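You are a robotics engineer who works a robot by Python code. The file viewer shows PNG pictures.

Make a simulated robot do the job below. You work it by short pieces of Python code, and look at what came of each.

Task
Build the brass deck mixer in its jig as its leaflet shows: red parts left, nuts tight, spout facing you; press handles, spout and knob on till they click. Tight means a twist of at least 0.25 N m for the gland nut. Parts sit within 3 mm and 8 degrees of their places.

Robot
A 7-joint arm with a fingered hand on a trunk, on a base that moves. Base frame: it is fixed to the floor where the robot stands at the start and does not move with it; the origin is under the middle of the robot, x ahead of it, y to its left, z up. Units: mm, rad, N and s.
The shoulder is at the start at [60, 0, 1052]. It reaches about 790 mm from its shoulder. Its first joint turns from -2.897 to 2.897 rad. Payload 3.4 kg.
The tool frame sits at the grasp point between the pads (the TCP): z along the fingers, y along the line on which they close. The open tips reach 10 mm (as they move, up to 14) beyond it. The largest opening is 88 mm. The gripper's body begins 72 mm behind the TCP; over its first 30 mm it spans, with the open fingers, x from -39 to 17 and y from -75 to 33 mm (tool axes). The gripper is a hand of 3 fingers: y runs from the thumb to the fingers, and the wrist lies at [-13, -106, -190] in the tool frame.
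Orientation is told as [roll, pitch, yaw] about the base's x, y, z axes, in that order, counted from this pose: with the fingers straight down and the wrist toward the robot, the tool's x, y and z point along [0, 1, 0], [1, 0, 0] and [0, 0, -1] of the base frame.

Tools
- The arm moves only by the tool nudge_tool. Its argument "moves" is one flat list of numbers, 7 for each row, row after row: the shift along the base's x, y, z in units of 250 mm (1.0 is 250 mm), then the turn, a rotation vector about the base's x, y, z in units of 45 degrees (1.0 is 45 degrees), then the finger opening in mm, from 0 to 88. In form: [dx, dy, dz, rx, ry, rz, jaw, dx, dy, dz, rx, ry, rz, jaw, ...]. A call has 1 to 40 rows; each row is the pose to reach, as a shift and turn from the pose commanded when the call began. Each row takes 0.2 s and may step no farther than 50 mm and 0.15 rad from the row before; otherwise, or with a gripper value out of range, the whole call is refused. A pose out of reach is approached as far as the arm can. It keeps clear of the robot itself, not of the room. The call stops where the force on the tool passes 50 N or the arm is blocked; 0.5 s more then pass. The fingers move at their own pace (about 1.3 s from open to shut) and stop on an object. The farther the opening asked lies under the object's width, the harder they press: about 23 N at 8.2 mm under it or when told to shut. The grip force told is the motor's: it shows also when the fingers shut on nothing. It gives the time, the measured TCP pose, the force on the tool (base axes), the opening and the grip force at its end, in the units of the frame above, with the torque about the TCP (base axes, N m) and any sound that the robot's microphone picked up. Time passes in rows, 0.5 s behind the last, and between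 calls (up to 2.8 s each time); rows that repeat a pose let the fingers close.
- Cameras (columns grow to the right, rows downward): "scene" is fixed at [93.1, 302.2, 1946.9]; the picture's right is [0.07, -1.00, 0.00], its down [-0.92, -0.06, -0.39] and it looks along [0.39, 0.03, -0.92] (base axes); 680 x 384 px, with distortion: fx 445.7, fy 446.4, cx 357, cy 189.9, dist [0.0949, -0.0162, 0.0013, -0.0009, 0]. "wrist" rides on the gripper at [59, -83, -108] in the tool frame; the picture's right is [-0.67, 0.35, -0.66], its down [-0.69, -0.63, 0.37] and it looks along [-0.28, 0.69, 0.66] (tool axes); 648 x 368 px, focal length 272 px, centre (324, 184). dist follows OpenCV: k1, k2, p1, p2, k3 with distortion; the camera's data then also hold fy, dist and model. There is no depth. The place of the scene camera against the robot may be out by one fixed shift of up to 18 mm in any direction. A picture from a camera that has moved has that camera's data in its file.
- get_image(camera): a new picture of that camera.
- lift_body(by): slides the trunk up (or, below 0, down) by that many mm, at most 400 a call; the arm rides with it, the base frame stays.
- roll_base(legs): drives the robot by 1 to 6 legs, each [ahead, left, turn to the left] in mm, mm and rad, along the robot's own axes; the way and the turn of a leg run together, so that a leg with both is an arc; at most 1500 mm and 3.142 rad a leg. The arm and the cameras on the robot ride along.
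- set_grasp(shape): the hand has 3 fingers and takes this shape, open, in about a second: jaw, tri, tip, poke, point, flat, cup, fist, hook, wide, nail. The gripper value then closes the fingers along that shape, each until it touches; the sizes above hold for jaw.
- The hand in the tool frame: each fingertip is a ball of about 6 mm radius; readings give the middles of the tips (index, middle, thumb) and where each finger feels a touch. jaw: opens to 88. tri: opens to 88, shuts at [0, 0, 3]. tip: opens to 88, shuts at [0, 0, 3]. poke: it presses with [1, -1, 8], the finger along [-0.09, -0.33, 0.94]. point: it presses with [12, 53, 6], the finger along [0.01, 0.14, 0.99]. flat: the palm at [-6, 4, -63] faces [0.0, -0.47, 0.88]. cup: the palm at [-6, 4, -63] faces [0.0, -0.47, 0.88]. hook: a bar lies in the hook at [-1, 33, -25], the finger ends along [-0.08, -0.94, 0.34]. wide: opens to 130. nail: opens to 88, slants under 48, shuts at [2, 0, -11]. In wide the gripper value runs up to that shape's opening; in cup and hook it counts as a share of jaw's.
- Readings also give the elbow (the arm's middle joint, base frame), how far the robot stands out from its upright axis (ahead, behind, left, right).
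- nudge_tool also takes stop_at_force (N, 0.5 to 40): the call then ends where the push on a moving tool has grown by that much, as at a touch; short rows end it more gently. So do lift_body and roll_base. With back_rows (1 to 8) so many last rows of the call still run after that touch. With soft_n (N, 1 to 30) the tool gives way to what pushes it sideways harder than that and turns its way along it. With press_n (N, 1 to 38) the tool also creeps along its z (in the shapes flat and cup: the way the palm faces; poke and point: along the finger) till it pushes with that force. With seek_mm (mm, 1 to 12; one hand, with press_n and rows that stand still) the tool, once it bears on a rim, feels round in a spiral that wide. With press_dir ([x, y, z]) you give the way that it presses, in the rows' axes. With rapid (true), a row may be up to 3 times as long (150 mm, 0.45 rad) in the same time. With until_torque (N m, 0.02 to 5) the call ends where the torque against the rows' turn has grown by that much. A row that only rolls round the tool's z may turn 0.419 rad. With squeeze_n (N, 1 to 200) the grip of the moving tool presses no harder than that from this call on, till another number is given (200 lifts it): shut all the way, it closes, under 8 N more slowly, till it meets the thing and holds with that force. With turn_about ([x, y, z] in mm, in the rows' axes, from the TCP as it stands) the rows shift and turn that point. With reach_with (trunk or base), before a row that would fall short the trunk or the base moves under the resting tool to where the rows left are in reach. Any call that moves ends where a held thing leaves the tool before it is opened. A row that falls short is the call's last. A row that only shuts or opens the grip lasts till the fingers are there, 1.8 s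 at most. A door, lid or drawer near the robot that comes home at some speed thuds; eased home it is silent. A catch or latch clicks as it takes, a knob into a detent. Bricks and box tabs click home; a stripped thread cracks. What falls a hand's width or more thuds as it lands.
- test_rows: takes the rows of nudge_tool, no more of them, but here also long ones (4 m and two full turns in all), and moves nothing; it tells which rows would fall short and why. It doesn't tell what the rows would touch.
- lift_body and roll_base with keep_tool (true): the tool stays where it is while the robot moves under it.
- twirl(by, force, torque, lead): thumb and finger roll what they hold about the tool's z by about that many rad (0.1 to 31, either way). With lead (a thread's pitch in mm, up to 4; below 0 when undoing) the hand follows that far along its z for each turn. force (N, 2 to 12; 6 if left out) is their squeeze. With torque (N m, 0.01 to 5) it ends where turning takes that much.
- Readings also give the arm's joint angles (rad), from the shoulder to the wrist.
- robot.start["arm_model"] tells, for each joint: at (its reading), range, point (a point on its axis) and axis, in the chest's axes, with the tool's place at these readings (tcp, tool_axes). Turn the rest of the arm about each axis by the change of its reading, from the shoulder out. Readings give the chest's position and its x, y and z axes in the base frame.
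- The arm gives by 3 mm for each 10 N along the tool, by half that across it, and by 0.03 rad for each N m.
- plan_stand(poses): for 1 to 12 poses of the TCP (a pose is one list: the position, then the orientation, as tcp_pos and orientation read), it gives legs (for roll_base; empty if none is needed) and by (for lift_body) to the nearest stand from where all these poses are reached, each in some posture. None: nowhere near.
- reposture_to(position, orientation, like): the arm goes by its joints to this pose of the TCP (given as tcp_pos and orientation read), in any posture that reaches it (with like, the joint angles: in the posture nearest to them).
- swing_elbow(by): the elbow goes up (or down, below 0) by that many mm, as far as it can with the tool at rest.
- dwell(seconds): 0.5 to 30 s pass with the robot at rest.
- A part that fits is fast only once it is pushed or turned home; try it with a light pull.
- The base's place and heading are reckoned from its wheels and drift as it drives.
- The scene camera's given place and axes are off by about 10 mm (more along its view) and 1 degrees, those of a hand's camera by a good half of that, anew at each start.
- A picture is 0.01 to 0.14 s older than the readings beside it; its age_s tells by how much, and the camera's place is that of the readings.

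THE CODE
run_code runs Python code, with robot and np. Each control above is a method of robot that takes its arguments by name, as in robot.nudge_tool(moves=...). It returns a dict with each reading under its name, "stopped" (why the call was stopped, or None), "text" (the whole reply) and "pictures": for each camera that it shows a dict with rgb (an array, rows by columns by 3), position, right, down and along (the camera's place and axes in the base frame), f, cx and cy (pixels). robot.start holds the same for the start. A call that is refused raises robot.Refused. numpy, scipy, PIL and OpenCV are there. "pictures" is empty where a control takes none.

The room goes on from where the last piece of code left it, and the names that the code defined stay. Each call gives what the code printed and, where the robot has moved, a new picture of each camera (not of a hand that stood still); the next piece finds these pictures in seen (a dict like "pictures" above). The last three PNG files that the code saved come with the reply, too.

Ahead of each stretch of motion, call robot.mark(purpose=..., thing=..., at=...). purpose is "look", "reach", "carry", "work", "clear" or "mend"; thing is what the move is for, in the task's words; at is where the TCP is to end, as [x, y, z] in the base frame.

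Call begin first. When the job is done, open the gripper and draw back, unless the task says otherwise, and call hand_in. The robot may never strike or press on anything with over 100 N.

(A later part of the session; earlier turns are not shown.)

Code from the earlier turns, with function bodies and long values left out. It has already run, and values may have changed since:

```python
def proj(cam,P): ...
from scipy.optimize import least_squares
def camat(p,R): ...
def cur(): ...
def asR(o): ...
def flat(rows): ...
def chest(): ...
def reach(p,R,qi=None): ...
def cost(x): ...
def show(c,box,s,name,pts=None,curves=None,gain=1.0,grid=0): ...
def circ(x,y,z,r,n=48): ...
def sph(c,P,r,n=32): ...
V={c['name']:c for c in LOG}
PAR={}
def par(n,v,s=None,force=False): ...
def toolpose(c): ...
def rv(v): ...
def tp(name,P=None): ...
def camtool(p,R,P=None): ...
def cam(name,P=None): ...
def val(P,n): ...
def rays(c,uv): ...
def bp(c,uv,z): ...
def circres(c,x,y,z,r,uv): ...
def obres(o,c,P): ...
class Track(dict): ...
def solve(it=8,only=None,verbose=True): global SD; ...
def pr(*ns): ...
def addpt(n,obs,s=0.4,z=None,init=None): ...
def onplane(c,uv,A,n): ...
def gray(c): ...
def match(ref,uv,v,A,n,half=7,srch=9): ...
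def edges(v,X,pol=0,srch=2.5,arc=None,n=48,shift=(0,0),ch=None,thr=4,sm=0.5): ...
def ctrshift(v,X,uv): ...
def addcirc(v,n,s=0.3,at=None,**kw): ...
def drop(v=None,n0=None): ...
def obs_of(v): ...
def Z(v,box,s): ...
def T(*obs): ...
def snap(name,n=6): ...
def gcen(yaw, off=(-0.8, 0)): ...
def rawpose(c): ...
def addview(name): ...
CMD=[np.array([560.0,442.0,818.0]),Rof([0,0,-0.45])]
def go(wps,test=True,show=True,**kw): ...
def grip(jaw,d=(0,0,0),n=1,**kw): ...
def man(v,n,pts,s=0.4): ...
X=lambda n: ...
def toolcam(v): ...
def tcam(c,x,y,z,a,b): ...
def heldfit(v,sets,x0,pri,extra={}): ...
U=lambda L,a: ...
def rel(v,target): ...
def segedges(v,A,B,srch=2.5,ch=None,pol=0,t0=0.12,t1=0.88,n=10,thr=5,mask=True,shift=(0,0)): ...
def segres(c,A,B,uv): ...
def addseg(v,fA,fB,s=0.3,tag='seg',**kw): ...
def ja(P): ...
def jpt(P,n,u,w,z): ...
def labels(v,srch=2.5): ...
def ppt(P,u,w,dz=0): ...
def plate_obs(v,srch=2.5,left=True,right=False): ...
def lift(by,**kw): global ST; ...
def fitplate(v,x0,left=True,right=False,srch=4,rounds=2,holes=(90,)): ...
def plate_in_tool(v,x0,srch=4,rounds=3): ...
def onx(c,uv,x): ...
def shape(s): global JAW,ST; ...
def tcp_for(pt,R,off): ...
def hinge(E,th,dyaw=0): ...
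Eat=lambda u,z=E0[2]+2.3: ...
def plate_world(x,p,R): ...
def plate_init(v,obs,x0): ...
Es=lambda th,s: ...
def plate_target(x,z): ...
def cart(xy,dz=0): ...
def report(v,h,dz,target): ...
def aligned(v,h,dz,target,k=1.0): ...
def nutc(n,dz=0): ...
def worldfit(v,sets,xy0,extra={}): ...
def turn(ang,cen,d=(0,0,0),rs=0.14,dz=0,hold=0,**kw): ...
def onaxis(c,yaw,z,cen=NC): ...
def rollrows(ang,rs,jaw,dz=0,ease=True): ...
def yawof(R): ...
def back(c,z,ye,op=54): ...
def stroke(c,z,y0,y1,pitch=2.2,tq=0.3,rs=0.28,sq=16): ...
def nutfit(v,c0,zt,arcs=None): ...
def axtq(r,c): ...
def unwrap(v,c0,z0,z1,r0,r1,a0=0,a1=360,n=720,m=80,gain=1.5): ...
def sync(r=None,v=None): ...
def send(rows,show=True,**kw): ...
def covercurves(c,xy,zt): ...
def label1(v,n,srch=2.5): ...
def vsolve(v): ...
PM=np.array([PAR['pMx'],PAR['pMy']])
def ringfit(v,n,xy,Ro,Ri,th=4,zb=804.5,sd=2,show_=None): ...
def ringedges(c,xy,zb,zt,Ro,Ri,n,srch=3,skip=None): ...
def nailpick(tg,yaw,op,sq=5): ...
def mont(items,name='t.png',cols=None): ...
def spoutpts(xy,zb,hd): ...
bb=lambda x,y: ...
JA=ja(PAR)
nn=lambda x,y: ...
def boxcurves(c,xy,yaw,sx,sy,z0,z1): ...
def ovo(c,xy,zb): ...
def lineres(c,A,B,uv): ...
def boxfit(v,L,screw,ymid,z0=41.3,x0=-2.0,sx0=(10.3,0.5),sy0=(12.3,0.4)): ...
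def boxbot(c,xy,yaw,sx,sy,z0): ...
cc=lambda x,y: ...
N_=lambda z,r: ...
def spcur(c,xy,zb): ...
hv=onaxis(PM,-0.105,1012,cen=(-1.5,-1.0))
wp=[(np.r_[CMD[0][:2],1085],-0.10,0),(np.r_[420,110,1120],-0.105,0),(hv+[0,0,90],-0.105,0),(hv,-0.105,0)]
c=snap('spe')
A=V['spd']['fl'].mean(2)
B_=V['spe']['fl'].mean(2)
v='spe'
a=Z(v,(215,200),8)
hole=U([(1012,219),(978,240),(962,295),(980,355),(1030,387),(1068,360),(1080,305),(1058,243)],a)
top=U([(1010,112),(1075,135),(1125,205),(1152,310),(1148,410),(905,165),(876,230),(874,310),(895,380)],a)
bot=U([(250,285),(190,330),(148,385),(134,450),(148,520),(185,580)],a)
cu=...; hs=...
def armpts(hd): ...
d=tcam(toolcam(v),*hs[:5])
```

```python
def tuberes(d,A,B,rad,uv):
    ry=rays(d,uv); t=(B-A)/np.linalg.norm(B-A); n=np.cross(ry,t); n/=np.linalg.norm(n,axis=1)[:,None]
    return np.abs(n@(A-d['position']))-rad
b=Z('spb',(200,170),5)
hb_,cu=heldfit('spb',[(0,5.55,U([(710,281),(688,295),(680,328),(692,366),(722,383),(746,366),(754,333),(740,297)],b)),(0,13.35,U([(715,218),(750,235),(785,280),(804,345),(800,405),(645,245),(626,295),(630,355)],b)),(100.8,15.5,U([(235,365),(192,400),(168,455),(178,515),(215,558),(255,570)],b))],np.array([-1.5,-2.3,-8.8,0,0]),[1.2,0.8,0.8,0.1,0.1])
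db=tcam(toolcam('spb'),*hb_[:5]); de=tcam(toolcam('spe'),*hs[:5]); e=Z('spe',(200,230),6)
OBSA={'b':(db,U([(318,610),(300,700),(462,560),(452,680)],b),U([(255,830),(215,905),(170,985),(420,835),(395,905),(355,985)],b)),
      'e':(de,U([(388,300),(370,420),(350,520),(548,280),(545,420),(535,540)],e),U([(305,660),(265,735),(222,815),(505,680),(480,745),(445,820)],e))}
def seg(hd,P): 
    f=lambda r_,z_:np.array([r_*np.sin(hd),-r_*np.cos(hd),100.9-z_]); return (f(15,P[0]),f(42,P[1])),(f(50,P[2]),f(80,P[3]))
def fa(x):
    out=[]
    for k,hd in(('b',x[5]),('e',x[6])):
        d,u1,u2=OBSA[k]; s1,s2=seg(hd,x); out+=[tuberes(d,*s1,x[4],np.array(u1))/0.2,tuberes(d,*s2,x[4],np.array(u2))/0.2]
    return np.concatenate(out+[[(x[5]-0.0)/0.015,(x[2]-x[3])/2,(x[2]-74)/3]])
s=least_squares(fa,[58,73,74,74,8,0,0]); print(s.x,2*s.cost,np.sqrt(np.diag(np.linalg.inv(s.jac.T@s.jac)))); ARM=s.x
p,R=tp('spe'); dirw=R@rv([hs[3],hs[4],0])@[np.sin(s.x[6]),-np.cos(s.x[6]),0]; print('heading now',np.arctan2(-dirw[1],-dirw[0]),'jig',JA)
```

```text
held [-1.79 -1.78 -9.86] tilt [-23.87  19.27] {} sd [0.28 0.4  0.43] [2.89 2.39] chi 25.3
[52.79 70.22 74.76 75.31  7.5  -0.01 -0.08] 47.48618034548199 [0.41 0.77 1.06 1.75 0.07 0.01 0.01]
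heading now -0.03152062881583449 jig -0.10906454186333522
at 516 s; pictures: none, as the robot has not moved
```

```python
PMc=np.array([414.05,202.7])
def aligned2(v,h,dz,target,dyaw,k=1.0):
    p,R=tp(v); Rp=R@rv([h[3],h[4],0]); dR=rv([0,0,dyaw])@rv(k*np.cross(Rp[:,2],[0,0,-1.]))
    off=R@h[:3]+Rp@[0,0,dz]; B=p+off; pn=np.r_[target,B[2]]-dR@off
    return CMD[0]+(pn-p),dR@CMD[1],B[2]
tc,Rc,zb=aligned2('spe',hs,hs[5],PMc,-0.078); print(tc,zb)
r=go([(tc-[0,0,zb-910],Rc,0)],step=8,rstep=0.05)
v='spf'; c=snap(v); label1(v,'hot'); vsolve(v); c=cam(v); d=tcam(toolcam(v),*hs[:5])
show(c,(215,200,370,300),8,'a.png',gain=1.3,curves=[proj(d,circ(0,0,0,5.55)),proj(d,circ(0,0,hs[5],hs[6],n=72)),proj(c,circ(*PMc,878,8.2))])
report(v,hs,hs[5],PMc)
```

```text
[ 415.29  202.39 1012.18] 919.5842381282904
stop: None | t 517.0 tcp [416.0, 203.7, 1001.4] o [-0.061, 0.072, -0.189] F [-1.0, 0.0, -5.3] T [-0.02, -0.13, -0.01] gap 18.1 gf 23.1
    fingertips: [[5.3, 14.7, 2.9], [-8.6, 13.9, 3.0], [1.7, -22.2, 3.3]] | touch: [[5.0, 12.1, 4.9], [-7.7, 11.9, 6.0], [1.0, -17.4, 3.5]] | stops so far: 1 | CMD [ 415.29  202.39 1002.6 ]
spf [ 415.72  203.22 1001.95] [ -61.34   70.66 -189.28] CMD [ 415.29  202.39 1002.6 ]
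end at [413.37 202.45 910.68] axis [   -4.     2. -1000.] shift [0.68 0.25]
at 517 s; pictures: scene, wrist, a.png
```

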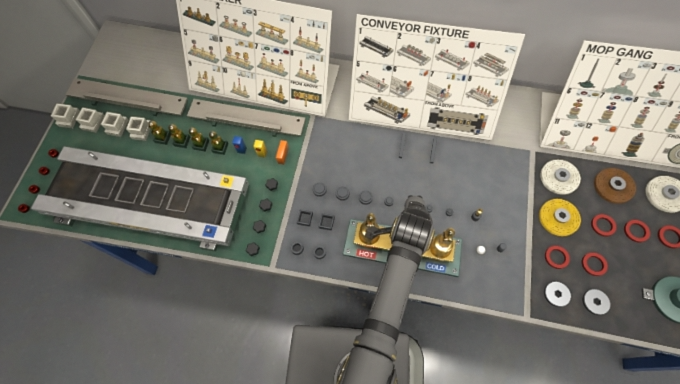

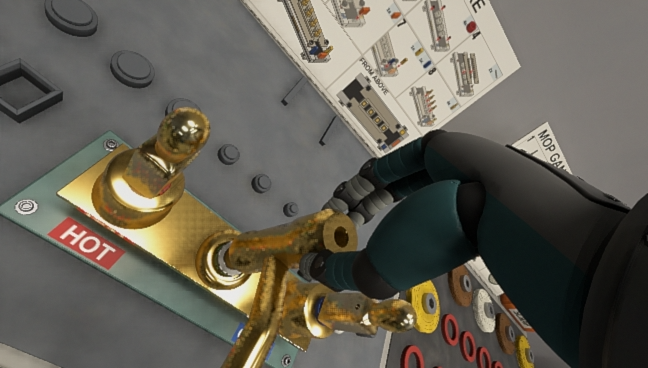

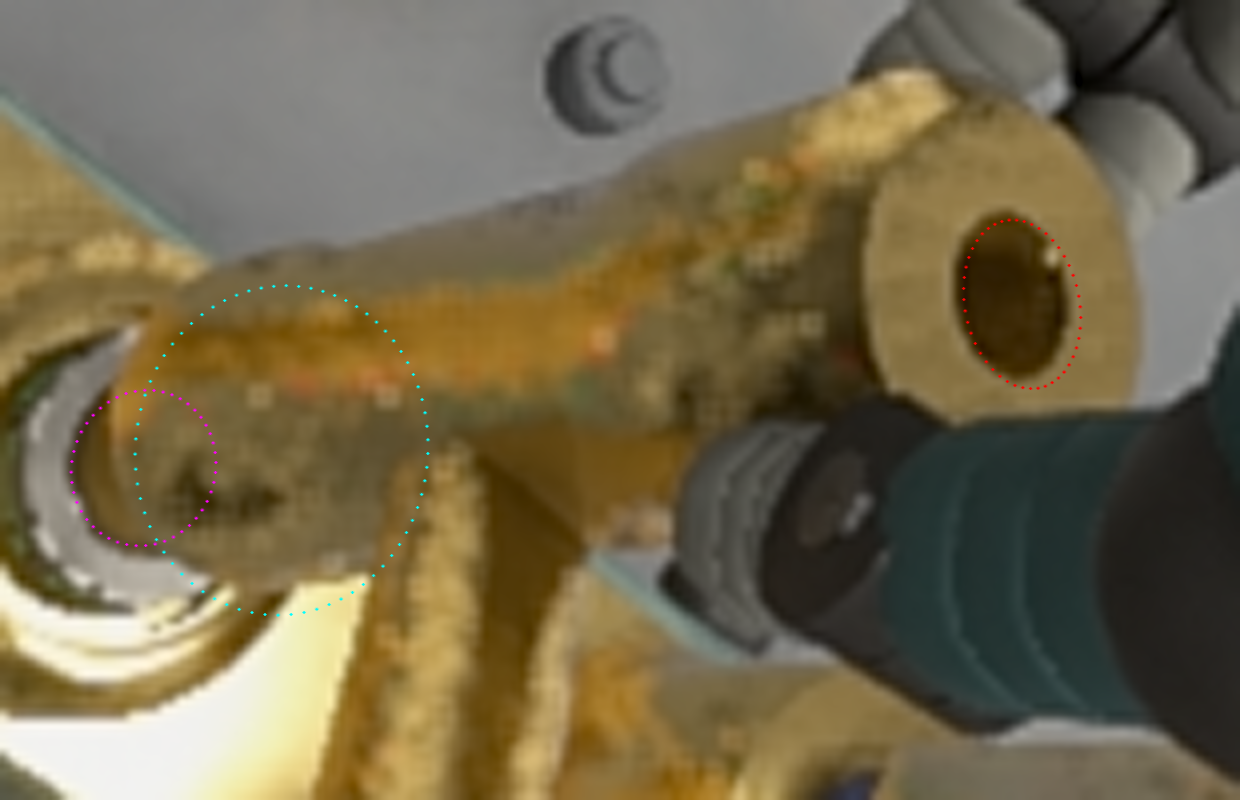

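```python
def spoutfit(v,hole,top,bot,x0):
    return heldfit(v,[(0,5.55,hole),(0,13.35,top),(100.8,15.6,bot)],np.array(x0),[1.2,0.8,0.8,0.1,0.1])
def twist(v,h,u1,u2):
    d=tcam(toolcam(v),*h[:5])
    f=lambda t:np.concatenate([tuberes(d,*sg,ARM[4],np.array(u))/0.2 for sg,u in zip(seg(t[0],ARM),(u1,u2))])
    s=least_squares(f,[0.]); p,R=tp(v); dw=R@rv([h[3],h[4],0])@[np.sin(s.x[0]),-np.cos(s.x[0]),0]; hd=np.arctan2(-dw[1],-dw[0]); print('twist',s.x,'chi',2*s.cost,'heading',hd); return hd
a=Z(v,(215,200),8)
hs2,cu=spoutfit(v,U([(1003,209),(968,232),(953,285),(970,345),(1018,379),(1055,352),(1068,297),(1047,233)],a),U([(1000,104),(1063,128),(1113,198),(1140,300),(1137,385),(895,158),(866,222),(864,300),(885,370)],a),U([(232,258),(172,300),(128,358),(112,420),(122,485),(160,545),(215,578)],a),[-1,-2.4,-9,0,0])
show(cam(v),(215,200,370,300),8,'a.png',gain=1.3,curves=cu); report(v,hs2,0,PMc); report(v,hs2,100.8,PMc)
show(cam(v),(200,230,340,368),6,'b.png',gain=1.2)
```

```text
held [-1.12 -2.06 -8.8 ] tilt [-71.75  88.94] {} sd [0.25 0.34 0.38] [2.48 2.51] chi 16.9
end at [ 414.21  202.92 1010.92] axis [    6.    27. -1000.] shift [-0.16 -0.22]
end at [414.83 205.64 910.16] axis [    6.    27. -1000.] shift [-0.78 -2.94]
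at 517 s; pictures: a.png, b.png
```

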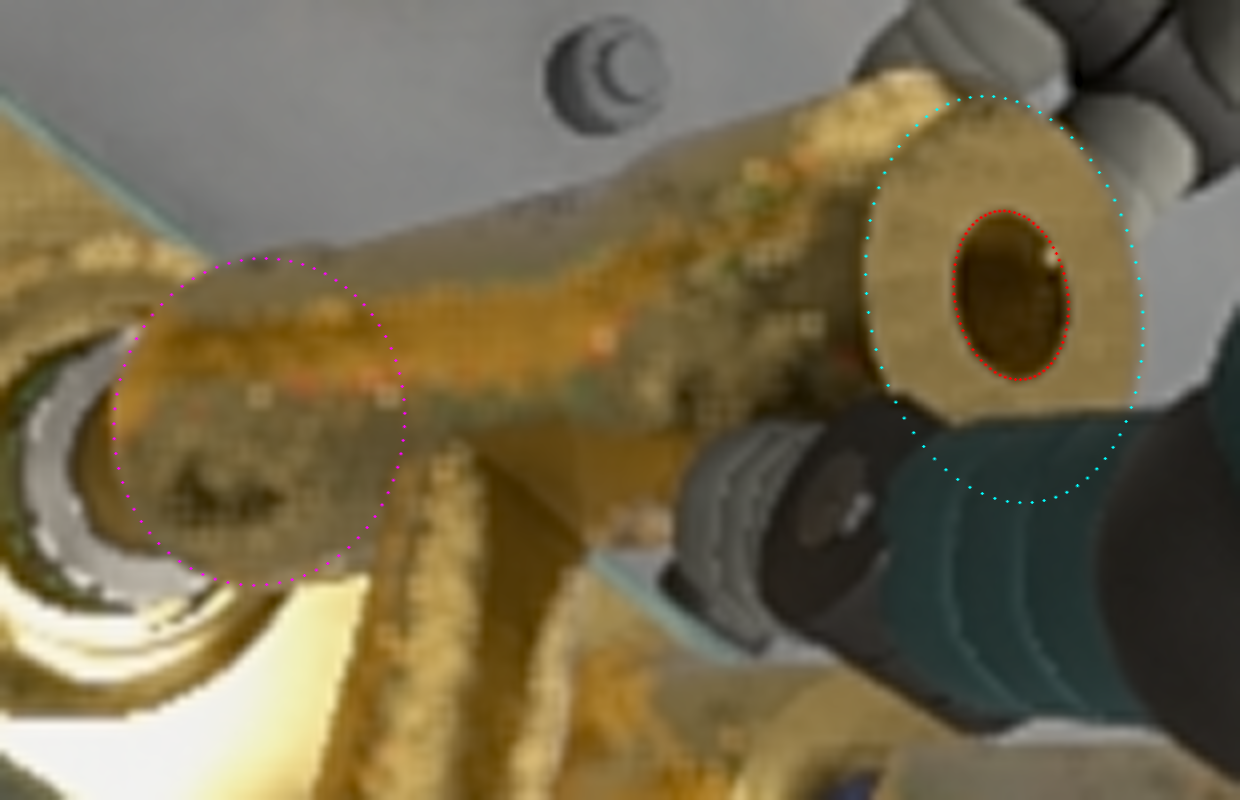

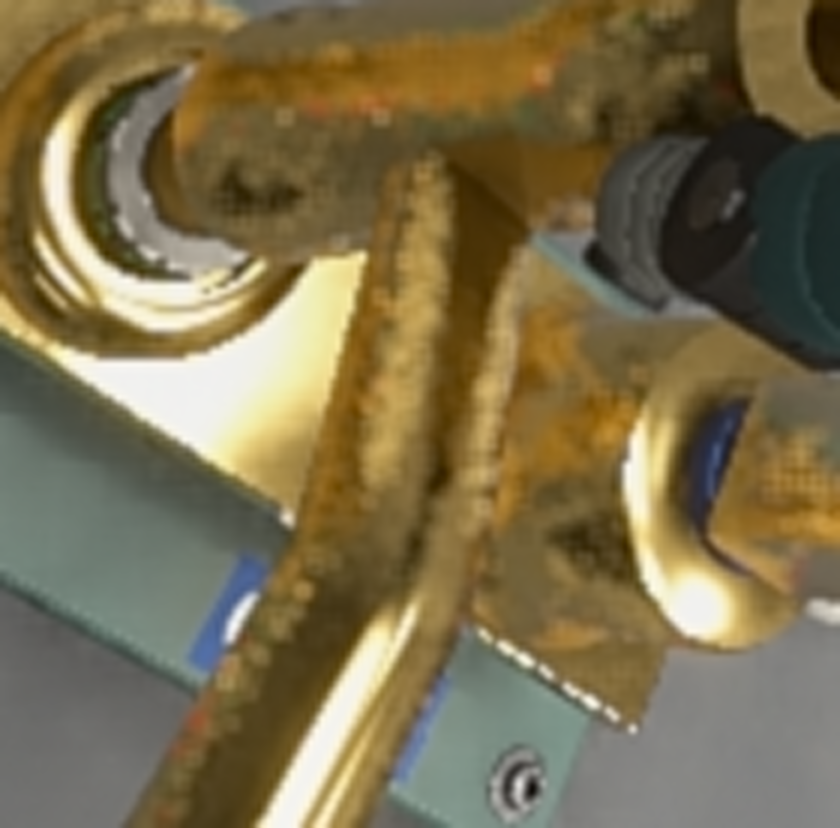

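```python
e=Z(v,(200,230),6)
hd=twist(v,hs2,U([(362,270),(335,380),(305,500),(528,255),(512,380),(497,500)],e),U([(240,635),(195,712),(140,812),(455,660),(415,735),(378,815)],e))
ZB0=910.16-CMD[0][2]; d=np.array([-0.9,-2.9,0])
r=go([(CMD[0]+d-[0,0,2.5],CMD[1],0),(CMD[0]+d-[0,0,9],CMD[1],0),(CMD[0]+d*0.5-[0,0,19],CMD[1],0)],step=2.2,stop_at_force=3.5,rnd=1); print('foot z',CMD[0][2]+ZB0)
v='spg'; c=snap(v); label1(v,'hot'); vsolve(v); c=cam(v); d_=tcam(toolcam(v),*hs2[:5])
show(c,(215,200,370,300),8,'a.png',gain=1.3,curves=[proj(d_,circ(0,0,0,5.55)),proj(d_,circ(0,0,100.8,15.6,n=72))])
show(cam(v),(200,230,340,368),6,'b.png',gain=1.2)
```

```text
twist [-0.01] chi 34.230364368015124 heading -0.17335992317851018
stop: None | t 519.6 tcp [415.0, 201.0, 982.1] o [-0.061, 0.07, -0.189] F [0.5, 0.1, -4.3] T [-0.01, -0.15, 0.0] gap 18.2 gf 23.2
    fingertips: [[5.3, 14.7, 2.9], [-8.4, 15.6, 3.6], [-1.2, -21.8, 3.3]] | touch: [[5.2, 12.4, 3.6], [-7.3, 12.7, 5.9], [-0.9, -18.3, 1.5]] | stops so far: 1 | CMD [414.84 200.94 983.6 ]
foot z 891.16
spg [415.08 201.38 983.16] [ -61.18   70.45 -188.52] CMD [414.84 200.94 983.6 ]
at 520 s; pictures: scene, wrist, a.png, b.png
```

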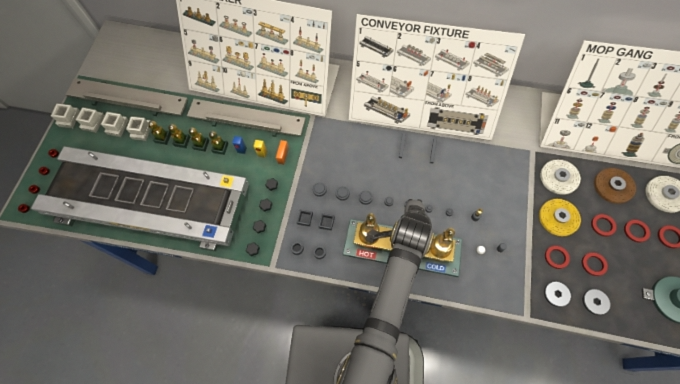

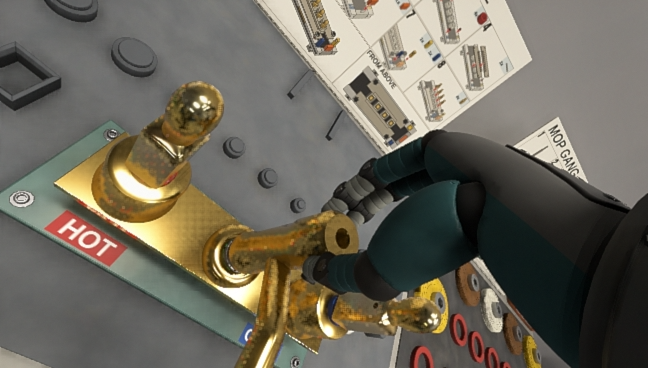

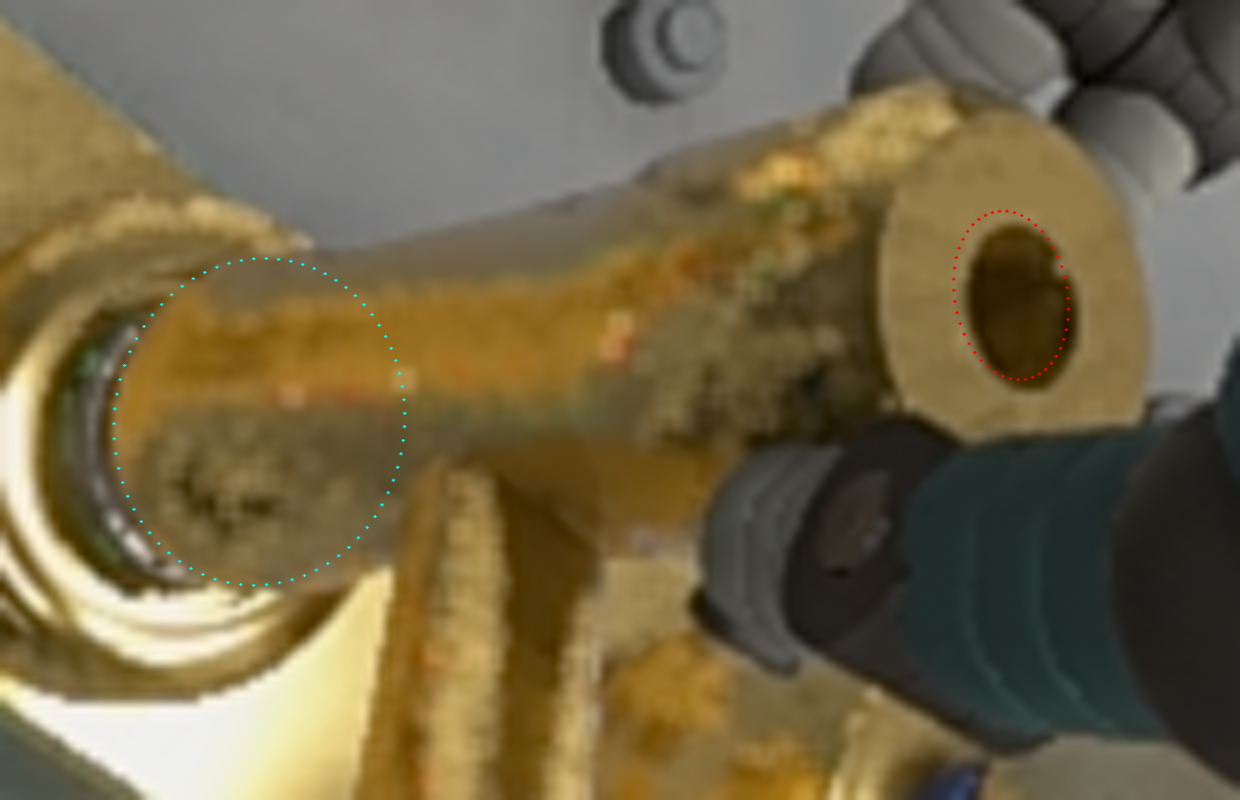

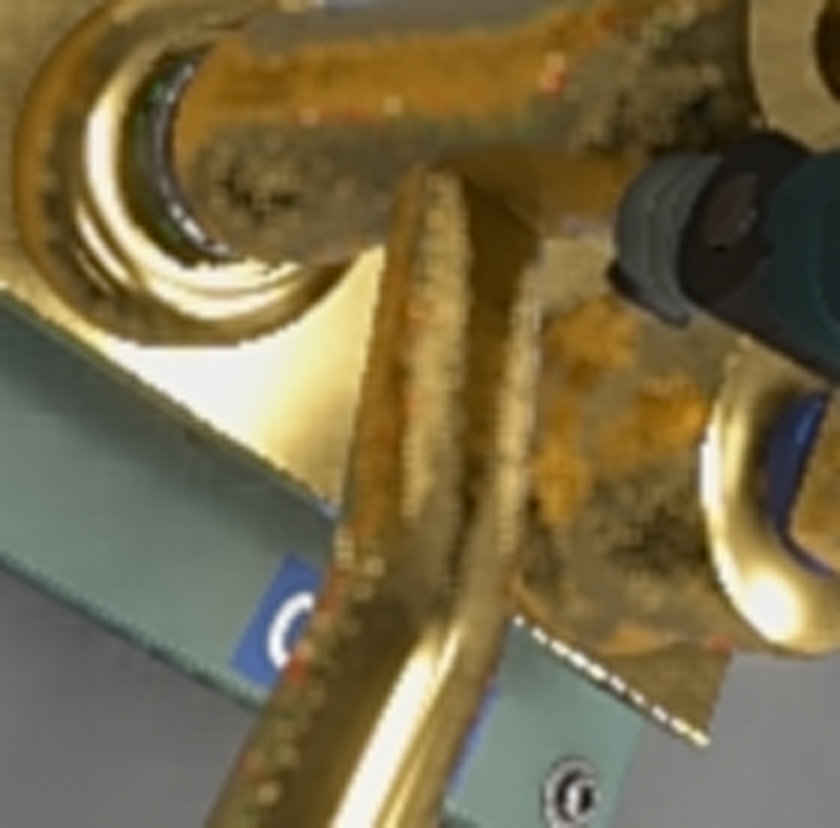

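```python
a=Z(v,(215,200),8); e=Z(v,(200,230),6)
hs3,cu=spoutfit(v,U([(1015,223),(982,245),(967,298),(983,357),(1030,390),(1067,362),(1080,308),(1060,246)],a),U([(1012,108),(1075,137),(1123,207),(1150,310),(1147,400),(908,165),(880,230),(878,310),(897,380)],a),U([(232,262),(172,300),(130,358),(114,420),(125,487),(163,547),(218,582)],a),[-1.8,-2.4,-9,0,0])
report(v,hs3,0,PMc); report(v,hs3,100.8,PMc)
hd=twist(v,hs3,U([(385,265),(362,390),(340,505),(543,260),(538,390),(527,520)],e),U([(297,650),(255,730),(212,815),(500,670),(472,740),(440,815)],e))
```

```text
held [-2.11 -2.3  -9.16] tilt [-71.85  97.5 ] {} sd [0.24 0.33 0.37] [2.39 2.29] chi 10.2
end at [413.17 200.17 992.57] axis [   8.   35. -999.] shift [0.88 2.53]
end at [413.99 203.75 891.84] axis [   8.   35. -999.] shift [ 0.06 -1.05]
twist [-0.08] chi 35.520021189332304 heading -0.10598692382324601
at 520 s; pictures: none, as the robot has not moved
```

```python
robot.mark(purpose='work',thing='spout',at=[PM[0],PM[1],970])
ZB0=891.8-CMD[0][2]; Rc=rv([0,0,0.03])@CMD[1]; d=np.array([0.8,2.2,0])
r=go([(CMD[0]+d-[0,0,4],Rc,0),(CMD[0]+d-[0,0,19],Rc,0)],step=2.0,stop_at_force=14,rnd=1,squeeze_n=19); print('foot z',CMD[0][2]+ZB0)
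v='sph'; c=snap(v); label1(v,'hot'); vsolve(v); c=cam(v)
show(c,(215,200,370,300),8,'a.png',gain=1.3); show(c,(200,230,340,368),6,'b.png',gain=1.2)
```

```text
stop: stopped in row 11: the force on the tool changed by as much as was asked; the commanded pose now lies on the row's line, as far along as the tool got | t 522.5 tcp [416.8, 203.1, 972.6] o [-0.062, 0.071, -0.161] F [1.3, 0.7, -0.3] T [-0.02, -0.04, -0.05] gap 18.9 gf 18.8
    fingertips: [[4.2, 15.7, 2.4], [-9.9, 13.8, 3.6], [-0.4, -22.6, 2.7]] | touch: [[4.1, 12.3, 3.4], [-6.9, 11.7, 6.1], [-0.5, -19.0, 2.2]] | heard: snap | stops so far: 1 | CMD [415.64 203.14 972.59]
foot z 880.7913034008345
sph [416.8  202.74 972.57] [ -62.94   71.28 -160.21] CMD [415.64 203.14 972.59]
at 522 s; pictures: scene, wrist, a.png, b.png
```

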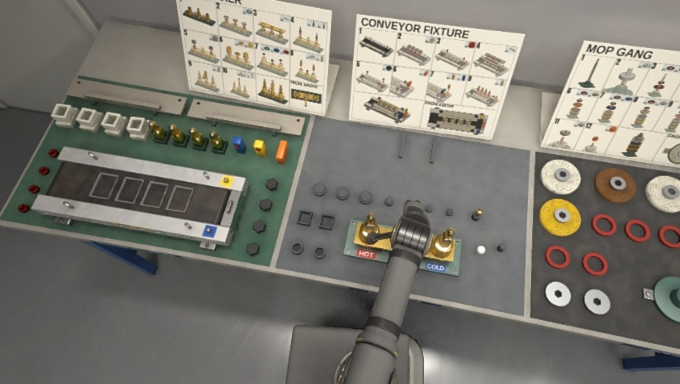

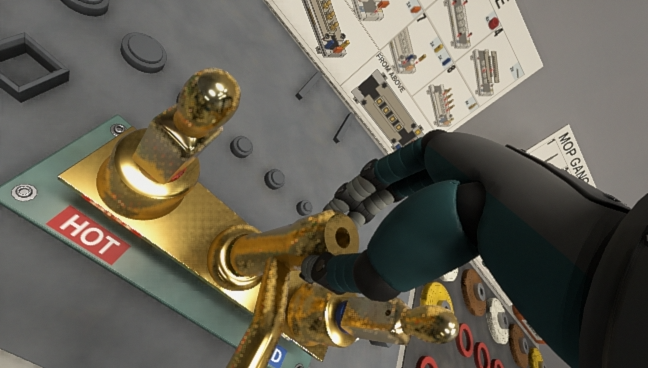

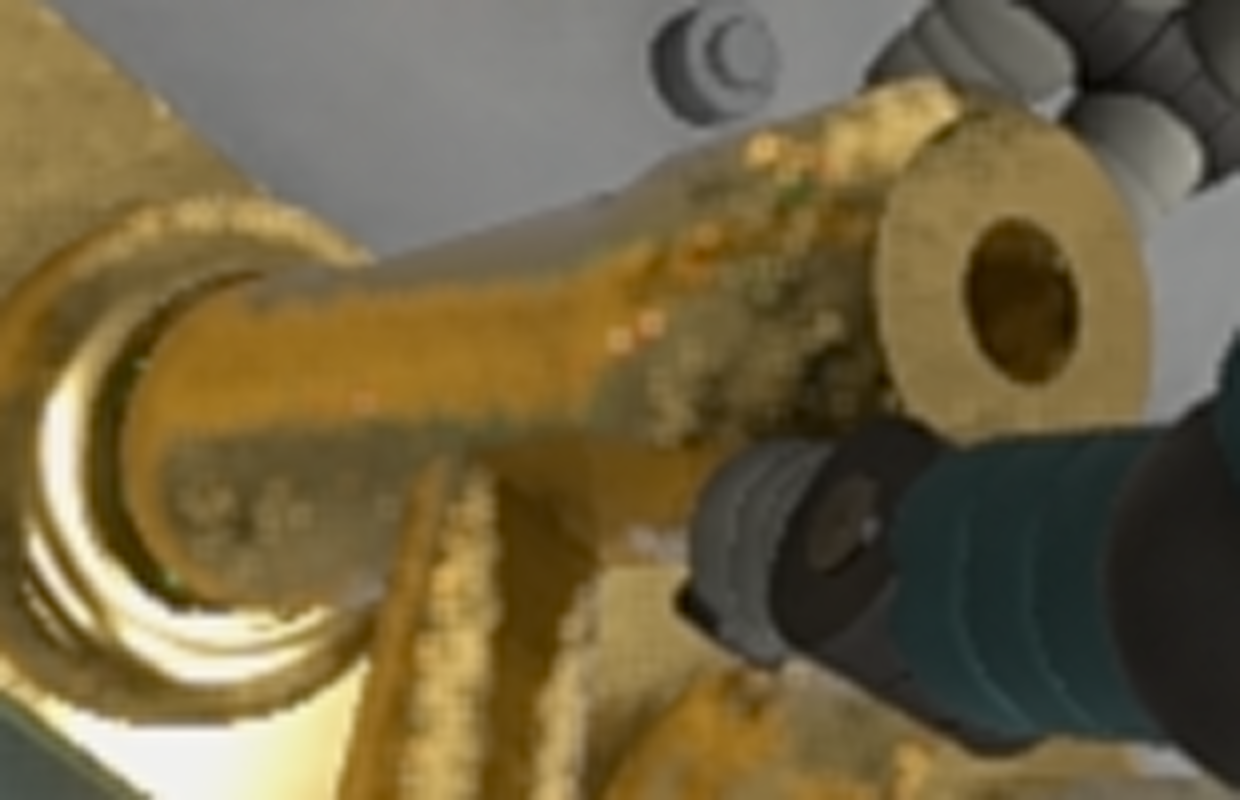

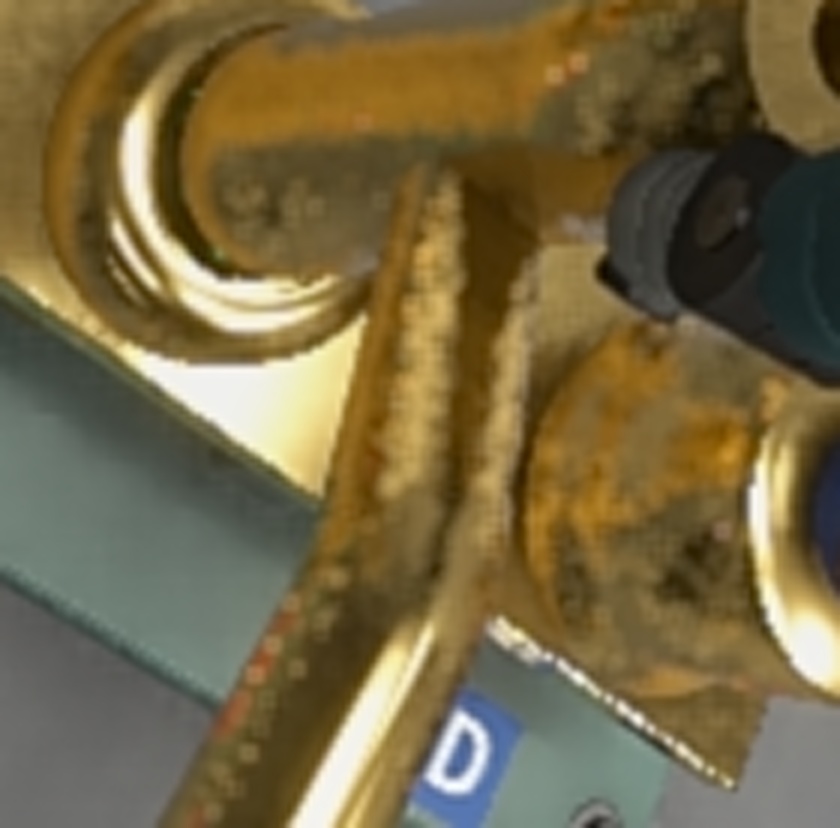

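```python
a=Z(v,(215,200),8); e=Z(v,(200,230),6)
hs4,cu=spoutfit(v,U([(1015,218),(980,240),(965,293),(982,353),(1030,384),(1068,357),(1081,303),(1060,241)],a),U([(1012,106),(1075,133),(1125,203),(1152,308),(1148,400),(905,162),(877,228),(875,308),(895,378)],a),U([(245,283),(180,325),(140,383),(125,450),(138,520),(178,577),(232,605)],a),[-1.8,-2.4,-9,0,0])
report(v,hs4,0,PMc); report(v,hs4,100.8,PMc)
hd=twist(v,hs4,U([(375,275),(350,390),(325,500),(540,262),(525,390),(510,520)],e),U([(268,635),(220,720),(165,815),(470,670),(440,740),(405,815)],e))
r=go([(CMD[0]+[0,0,4.8],CMD[1],0)],step=1.6,ease=False,hold=2)
```

```text
held [-1.76 -2.27 -9.43] tilt [-60.64  71.76] {} sd [0.25 0.34 0.38] [2.44 2.35] chi 13.1
end at [415.05 201.85 982.23] axis [   -9.    10. -1000.] shift [-1.    0.85]
end at [414.13 202.91 881.43] axis [   -9.    10. -1000.] shift [-0.08 -0.21]
twist [-0.02] chi 24.97946516504569 heading -0.14065865535666222
stop: None | t 523.5 tcp [416.8, 203.4, 972.8] o [-0.062, 0.073, -0.161] F [3.2, -0.9, -10.6] T [-0.02, -0.11, -0.11] gap 18.8 gf 19.3
    mean force: [3.17, -0.32, -10.22] | fingertips: [[4.6, 14.6, 4.9], [-9.4, 14.8, 3.2], [-0.4, -22.6, 2.7]] | touch: [[4.0, 13.1, 4.2], [-6.8, 12.2, 4.7], [-0.1, -18.0, 2.5]] | stops so far: 1 | CMD [415.64 203.14 977.39]
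at 524 s; pictures: scene, wrist
```

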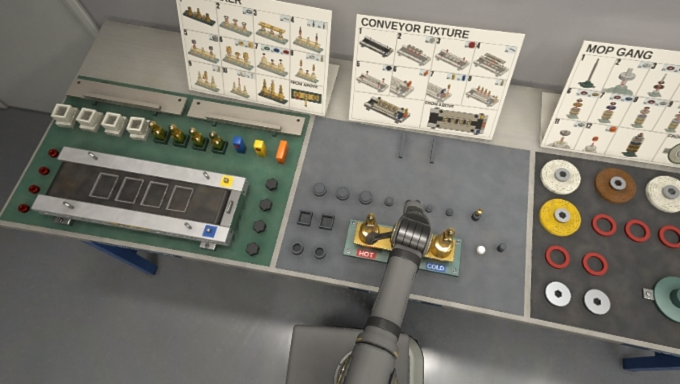

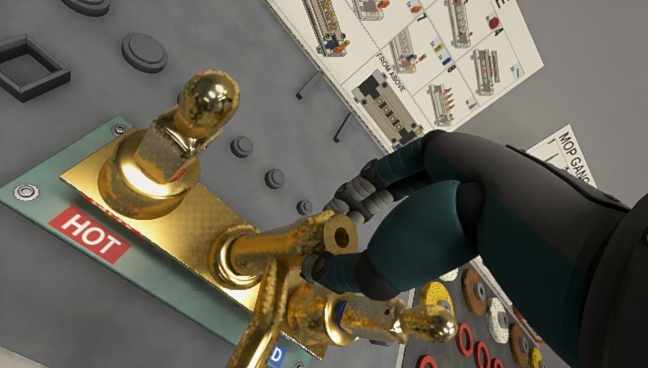

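```python
mont([('wha',(345,305,505,368),8,dict(gain=1.8,grid=20))],'a.png')
mont([('spb',(215,95,295,170),9,dict(gain=1.4,grid=20)),('spb',(160,205,225,262),9,dict(gain=1.0,grid=20))],'b.png')
mont([('rda',(375,65,460,130),9,dict(gain=1.6,grid=20)),('n2b',(65,300,195,368),7,dict(gain=1.4,grid=20))],'t.png')
```

```text
at 524 s; pictures: a.png, b.png, t.png
```

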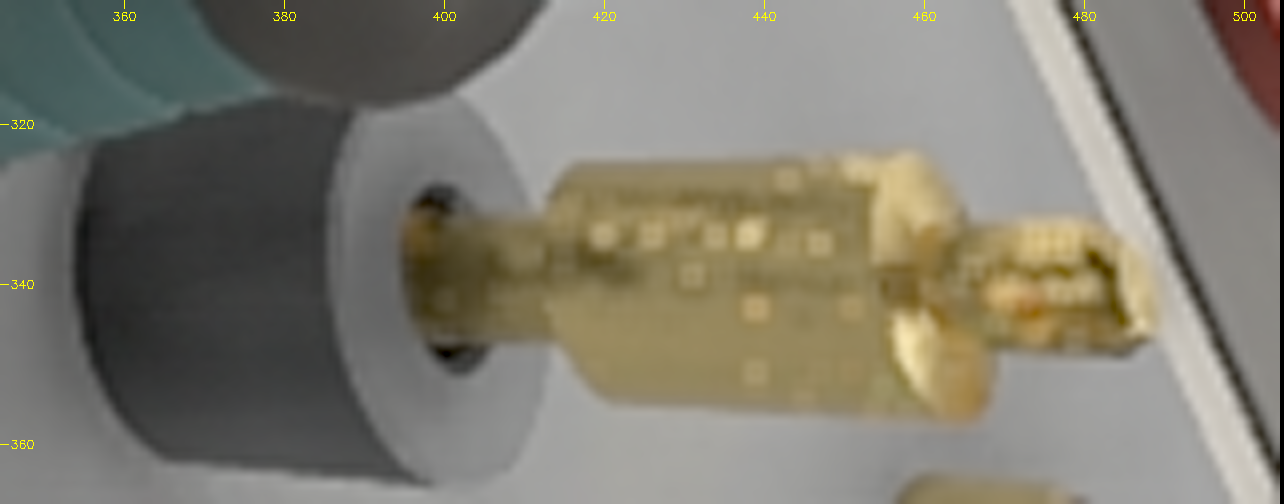

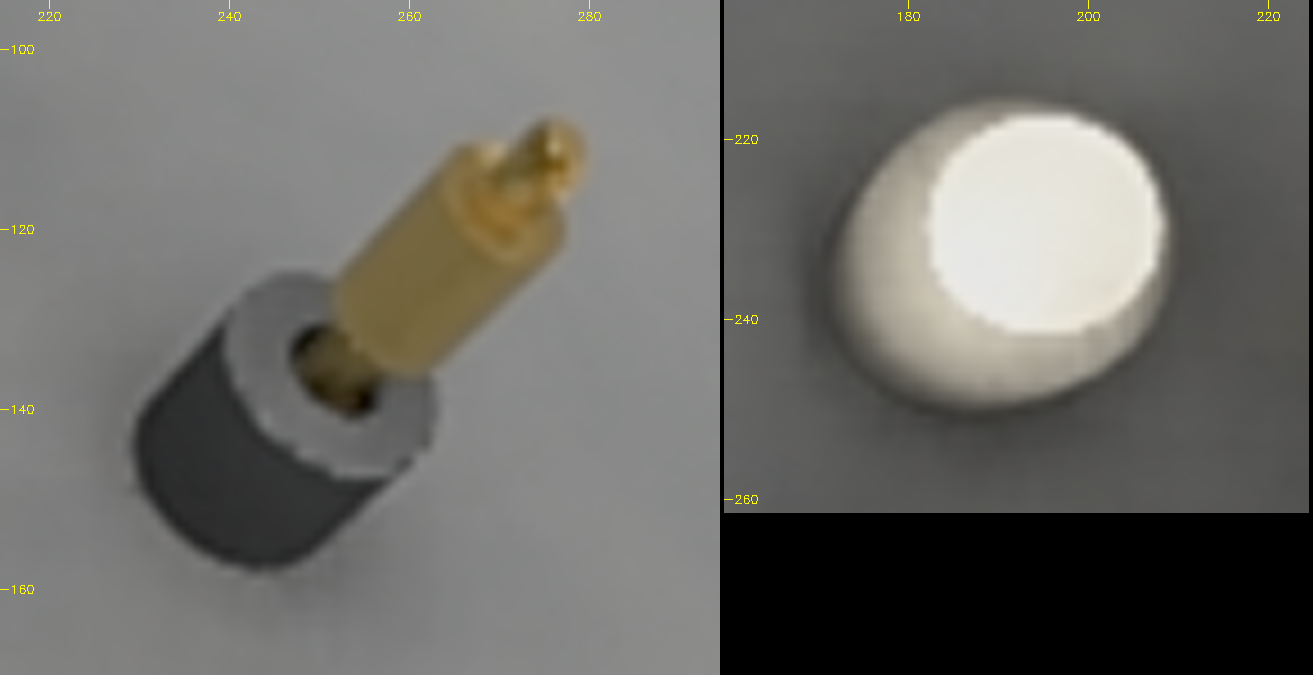

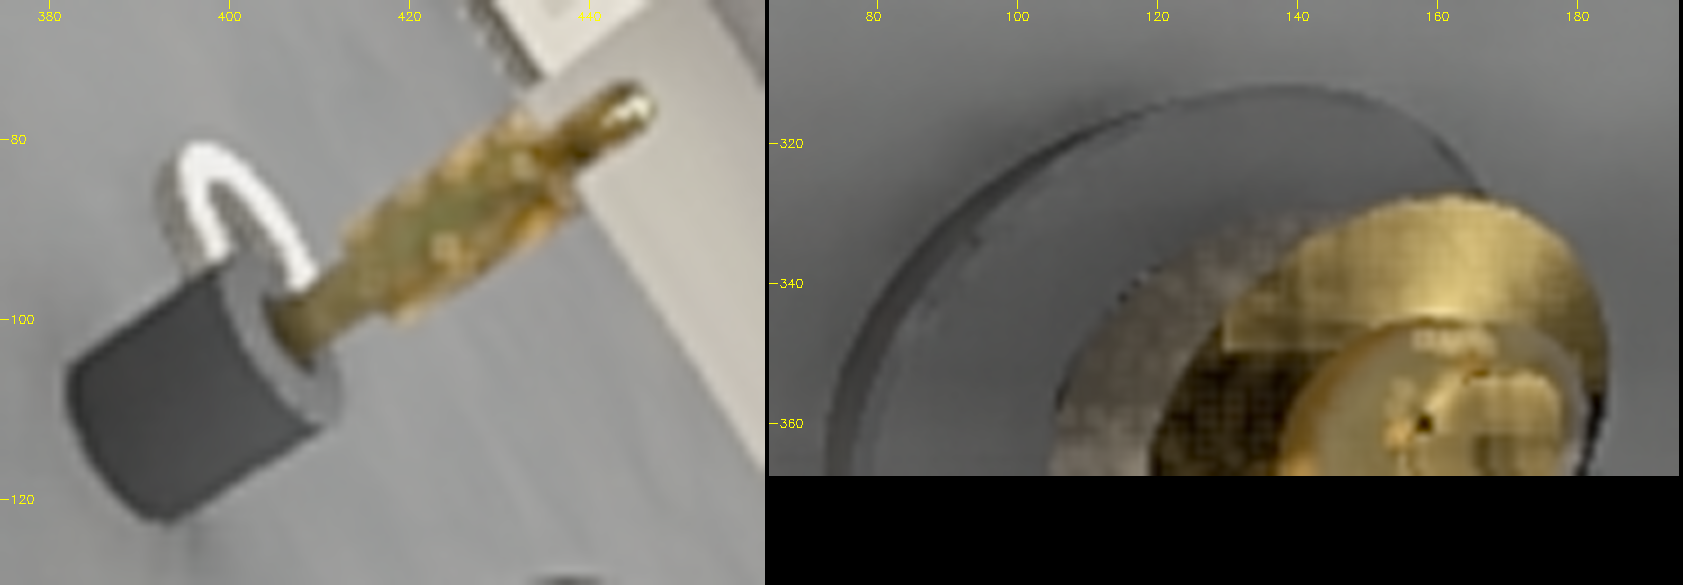

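```python
w=Z('wha',(345,305),8); b=Z('spb',(215,95),9); k0=Z('spb',(160,205),9); k=lambda x,y:k0(x-724,y); rd=Z('rda',(375,65),9)
for n,v0,s in [('hox',513.2,3),('hoy',13,3),('hoz',824,4),('hor',11,2),('hoh',5,1),('r1x',513.2,3),('r1y',13,3),('r1z',833,4),('r2x',513.2,3),('r2y',13,3),('r2z',854,4),('rr',6.3,1),('r3x',513.2,3),('r3y',13,3),('r3z',865,4),('rp',2.6,1),('hob',804.5,0.6),('knx',422,3),('kny',1.5,3),('knz',822,3),('knr',8.5,1.5)]: par(n,v0,s)
man('wha',('hox','hoy','hoz','hor'),[w(*q) for q in [(350,118),(330,190),(332,300),(360,410),(410,478),(465,487),(520,440),(500,140)]])
man('wha',('hox','hoy','hob','hor'),[w(*q) for q in [(88,170),(76,260),(90,360),(130,440)]])
man('wha',('hox','hoy','hoz','hoh'),[w(*q) for q in [(440,185),(412,205),(403,260),(420,340),(460,376),(485,358)]])
man('spb',('hox','hoy','hoz','hor'),[b(*q) for q in [(290,271),(240,295),(223,345),(250,420),(310,465),(375,478),(425,450),(437,405)]])
man('spb',('hox','hoy','hob','hor'),[b(*q) for q in [(135,430),(140,485),(185,545),(255,570),(295,560)]])
man('spb',('hox','hoy','hoz','hoh'),[b(*q) for q in [(315,323),(292,345),(305,390),(355,418),(378,400)]])
man('wha',('r1x','r1y','r1z','rr'),[w(*q) for q in [(572,166),(548,205),(556,345),(590,392)]])
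man('wha',('r2x','r2y','r2z','rr'),[w(*q) for q in [(890,155),(873,200),(880,300),(915,385),(960,420)]])
man('spb',('r1x','r1y','r1z','rr'),[b(*q) for q in [(335,290),(342,330),(375,365),(415,377)]])
man('spb',('r2x','r2y','r2z','rr'),[b(*q) for q in [(450,165),(445,195),(470,240),(515,262),(555,250)]])
addpt('rtop',[w(1137,287),b(560,150),rd(637,102)],s=0.7)
man('spb',('knx','kny','knz','knr'),[k(*q) for q in [(1045,113),(1120,140),(1163,225),(1130,300),(1040,334),(960,305),(927,225),(960,145)]])
solve(5,verbose=False); pr('hox','hoy','hoz','hor','hoh','r1x','r1y','r1z','r2x','r2y','r2z','rr','rtopx','rtopy','rtopz','knx','kny','knz','knr')
mont([('h2d',(283,292,323,332),14,dict(gain=1.0,curves=[proj(cam('h2d'),circ(PAR['knx'],PAR['kny'],PAR['knz'],PAR['knr']))])),('h2e',(301,290,341,330),14,dict(gain=1.0)),('spa',(160,220,200,260),14,dict(gain=1.0))],'a.png')
```

```text
hox=513.7±0.6  hoy=10.9±0.5  hoz=825.4±0.5  hor=11.11±0.11  hoh=4.893±0.092  r1x=515.7±0.6  r1y=10.79±0.55  r1z=832.4±0.5  r2x=514.5±0.6  r2y=11.5±0.54  r2z=853.1±0.5  rr=5.116±0.16  rtopx=513.5±0.7  rtopy=10.21±0.58  rtopz=865.6±0.5  knx=421.9±1.2  kny=1.551±0.62  knz=821.9±2.8  knr=8.158±0.16
at 524 s; pictures: a.png
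```

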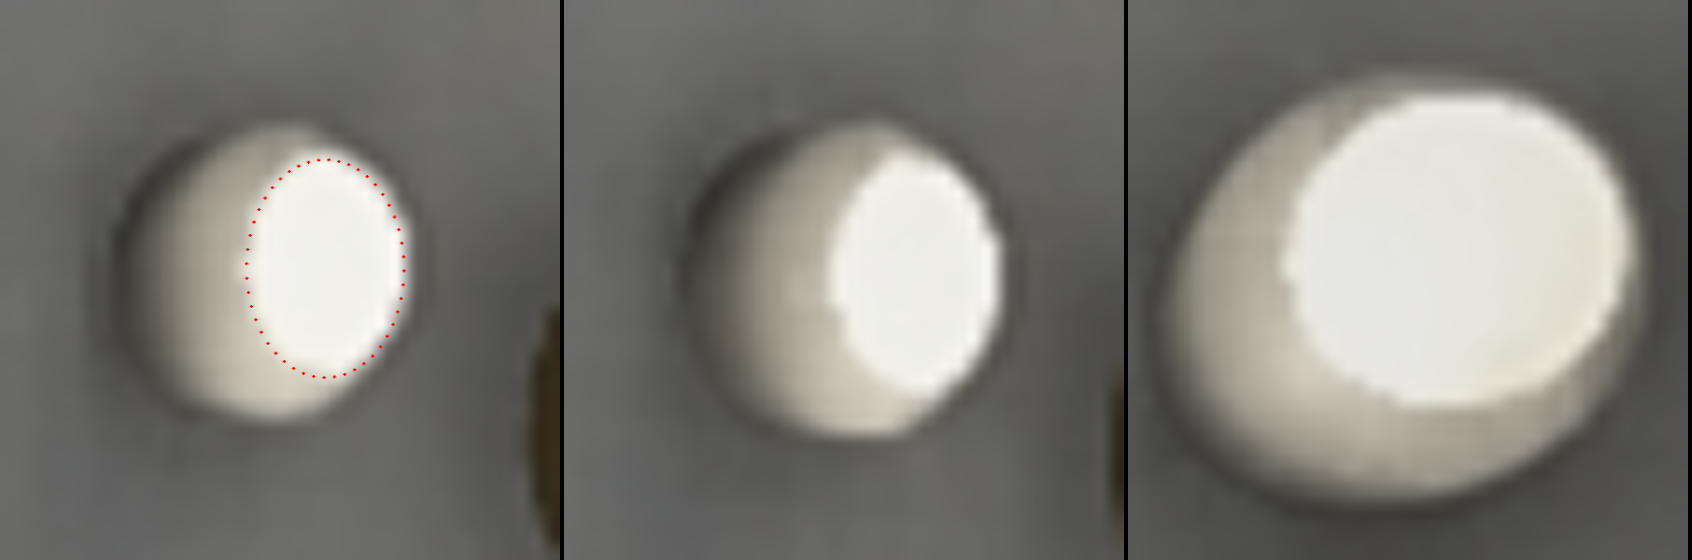

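```python
cw=cam('wha'); cb=cam('spb'); cr=cam('rda')
def axisfit(sets,z0,z1):
    f=lambda x:np.concatenate([tuberes(c,np.r_[x[:2],z0],np.r_[x[:2],z1],x[2],np.array(u)) for c,u in sets])
    s=least_squares(f,[513.7,10.9,4]); print(s.x,np.abs(s.fun).max())
axisfit([(cw,U([(620,162),(780,160),(860,156),(640,405),(780,412),(900,418)],w)),(cb,U([(360,255),(420,190),(450,360),(520,292)],b))],833,853)
axisfit([(cw,U([(490,214),(530,216),(490,338),(530,340)],w)),(cr,U([(310,292),(330,282),(325,355),(355,335)],rd))],826,832)
axisfit([(cw,U([(1000,226),(1070,221),(1020,351),(1100,355)],w)),(cr,U([(560,125),(600,95),(590,165),(630,137)],rd))],855,865)
c=cam('spb'); mont([('wha',(345,305,505,368),8,dict(gain=1.8,curves=[proj(cw,circ(513.7,10.9,z_,r_,n=40)) for z_,r_ in((833,6.3),(853,6.3),(865,3),(825.4,3.4))]))],'a.png')
```

```text
[513.87  10.68   6.04] 0.09136403091827994
[513.03   9.46   3.2 ] 0.23232044606475144
[513.68  10.29   2.65] 0.33450187331285974
at 524 s; pictures: a.png
```

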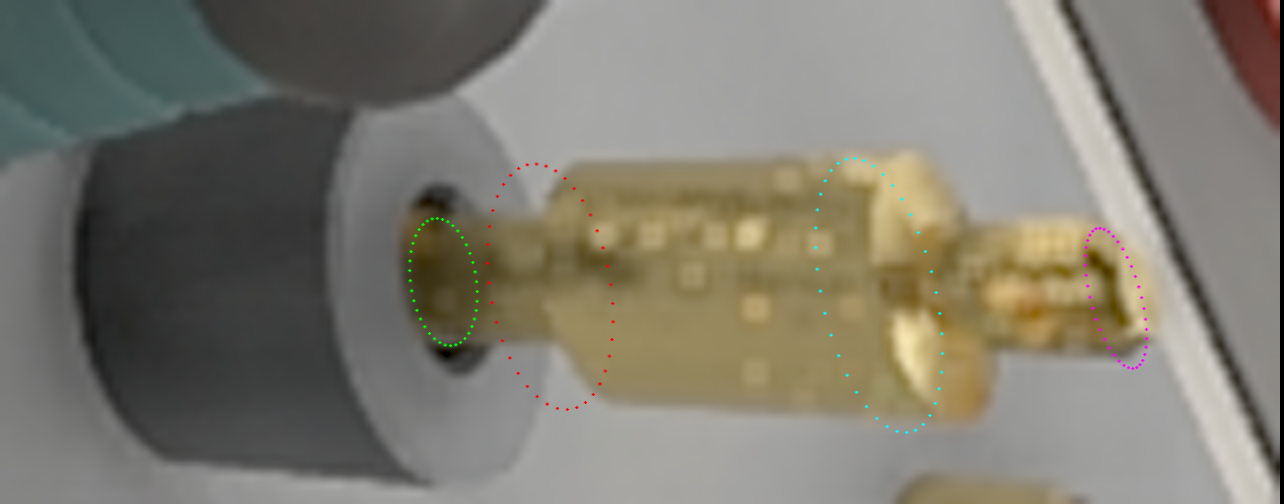

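```python
RO=np.array([513.8,10.7])
robot.mark(purpose='clear',thing='spout',at=[PM[0],PM[1],1025])
r=grip(44,d=(0,0,-3.5),n=3)
v='spi'; c=snap(v); label1(v,'hot'); vsolve(v)
robot.mark(purpose='reach',thing='rod',at=[RO[0],RO[1],852])
hv=onaxis(RO,0.45,878,cen=(-2,-0.3))
r=go([(np.r_[CMD[0][:2],1035],-0.12,44),(np.r_[495,45,1025],0.35,36),(hv+[0,0,70],0.45,32),(hv,0.45,30)],rnd=30)
v='roa'; c=snap(v); p,R=tp(v); print(p,R.T@(np.r_[RO,849]-p))
def rodcur(c,xy,zb): return [proj(c,circ(*xy,zb+z_,r_,n=30)) for z_,r_ in((32,6),(51.5,6),(61.5,2.6))]
mont([('spi',(215,200,370,300),5),(v,(250,205,350,295),8,dict(curves=rodcur(c,RO,804.3)+[proj(c,circ(*RO,825.4,11.1))]))],'a.png')
```

```text
stop: None | t 524.8 tcp [416.5, 203.9, 974.0] o [-0.064, 0.072, -0.159] F [-0.6, 0.6, -0.5] T [-0.01, -0.02, 0.0] gap 43.7 gf 0.1
    mean force: [0.51, -0.4, -0.24] | fingertips: [[5.3, 28.0, 2.7], [-9.4, 27.8, 3.2], [0.1, -31.2, 1.6]] | stops so far: 1 | CMD [415.64 203.14 973.89]
spi [415.54 203.76 973.94] [ -64.49   72.68 -159.06] CMD [415.64 203.14 973.89]
stop: None | t 528.2 tcp [513.4, 12.1, 875.5] o [-0.002, 0.007, 0.448] F [0.4, 0.3, -0.6] T [-0.05, 0.02, -0.05] gap 29.5 gf 0.2
    fingertips: [[4.8, 20.8, 3.3], [-8.4, 21.2, 3.1], [0.2, -20.8, 2.9]] | stops so far: 1 | CMD [513.2   12.63 878.  ]
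[513.7   12.27 876.08] [-1.39 -0.44 27.08]
at 528 s; pictures: scene, wrist, a.png
```

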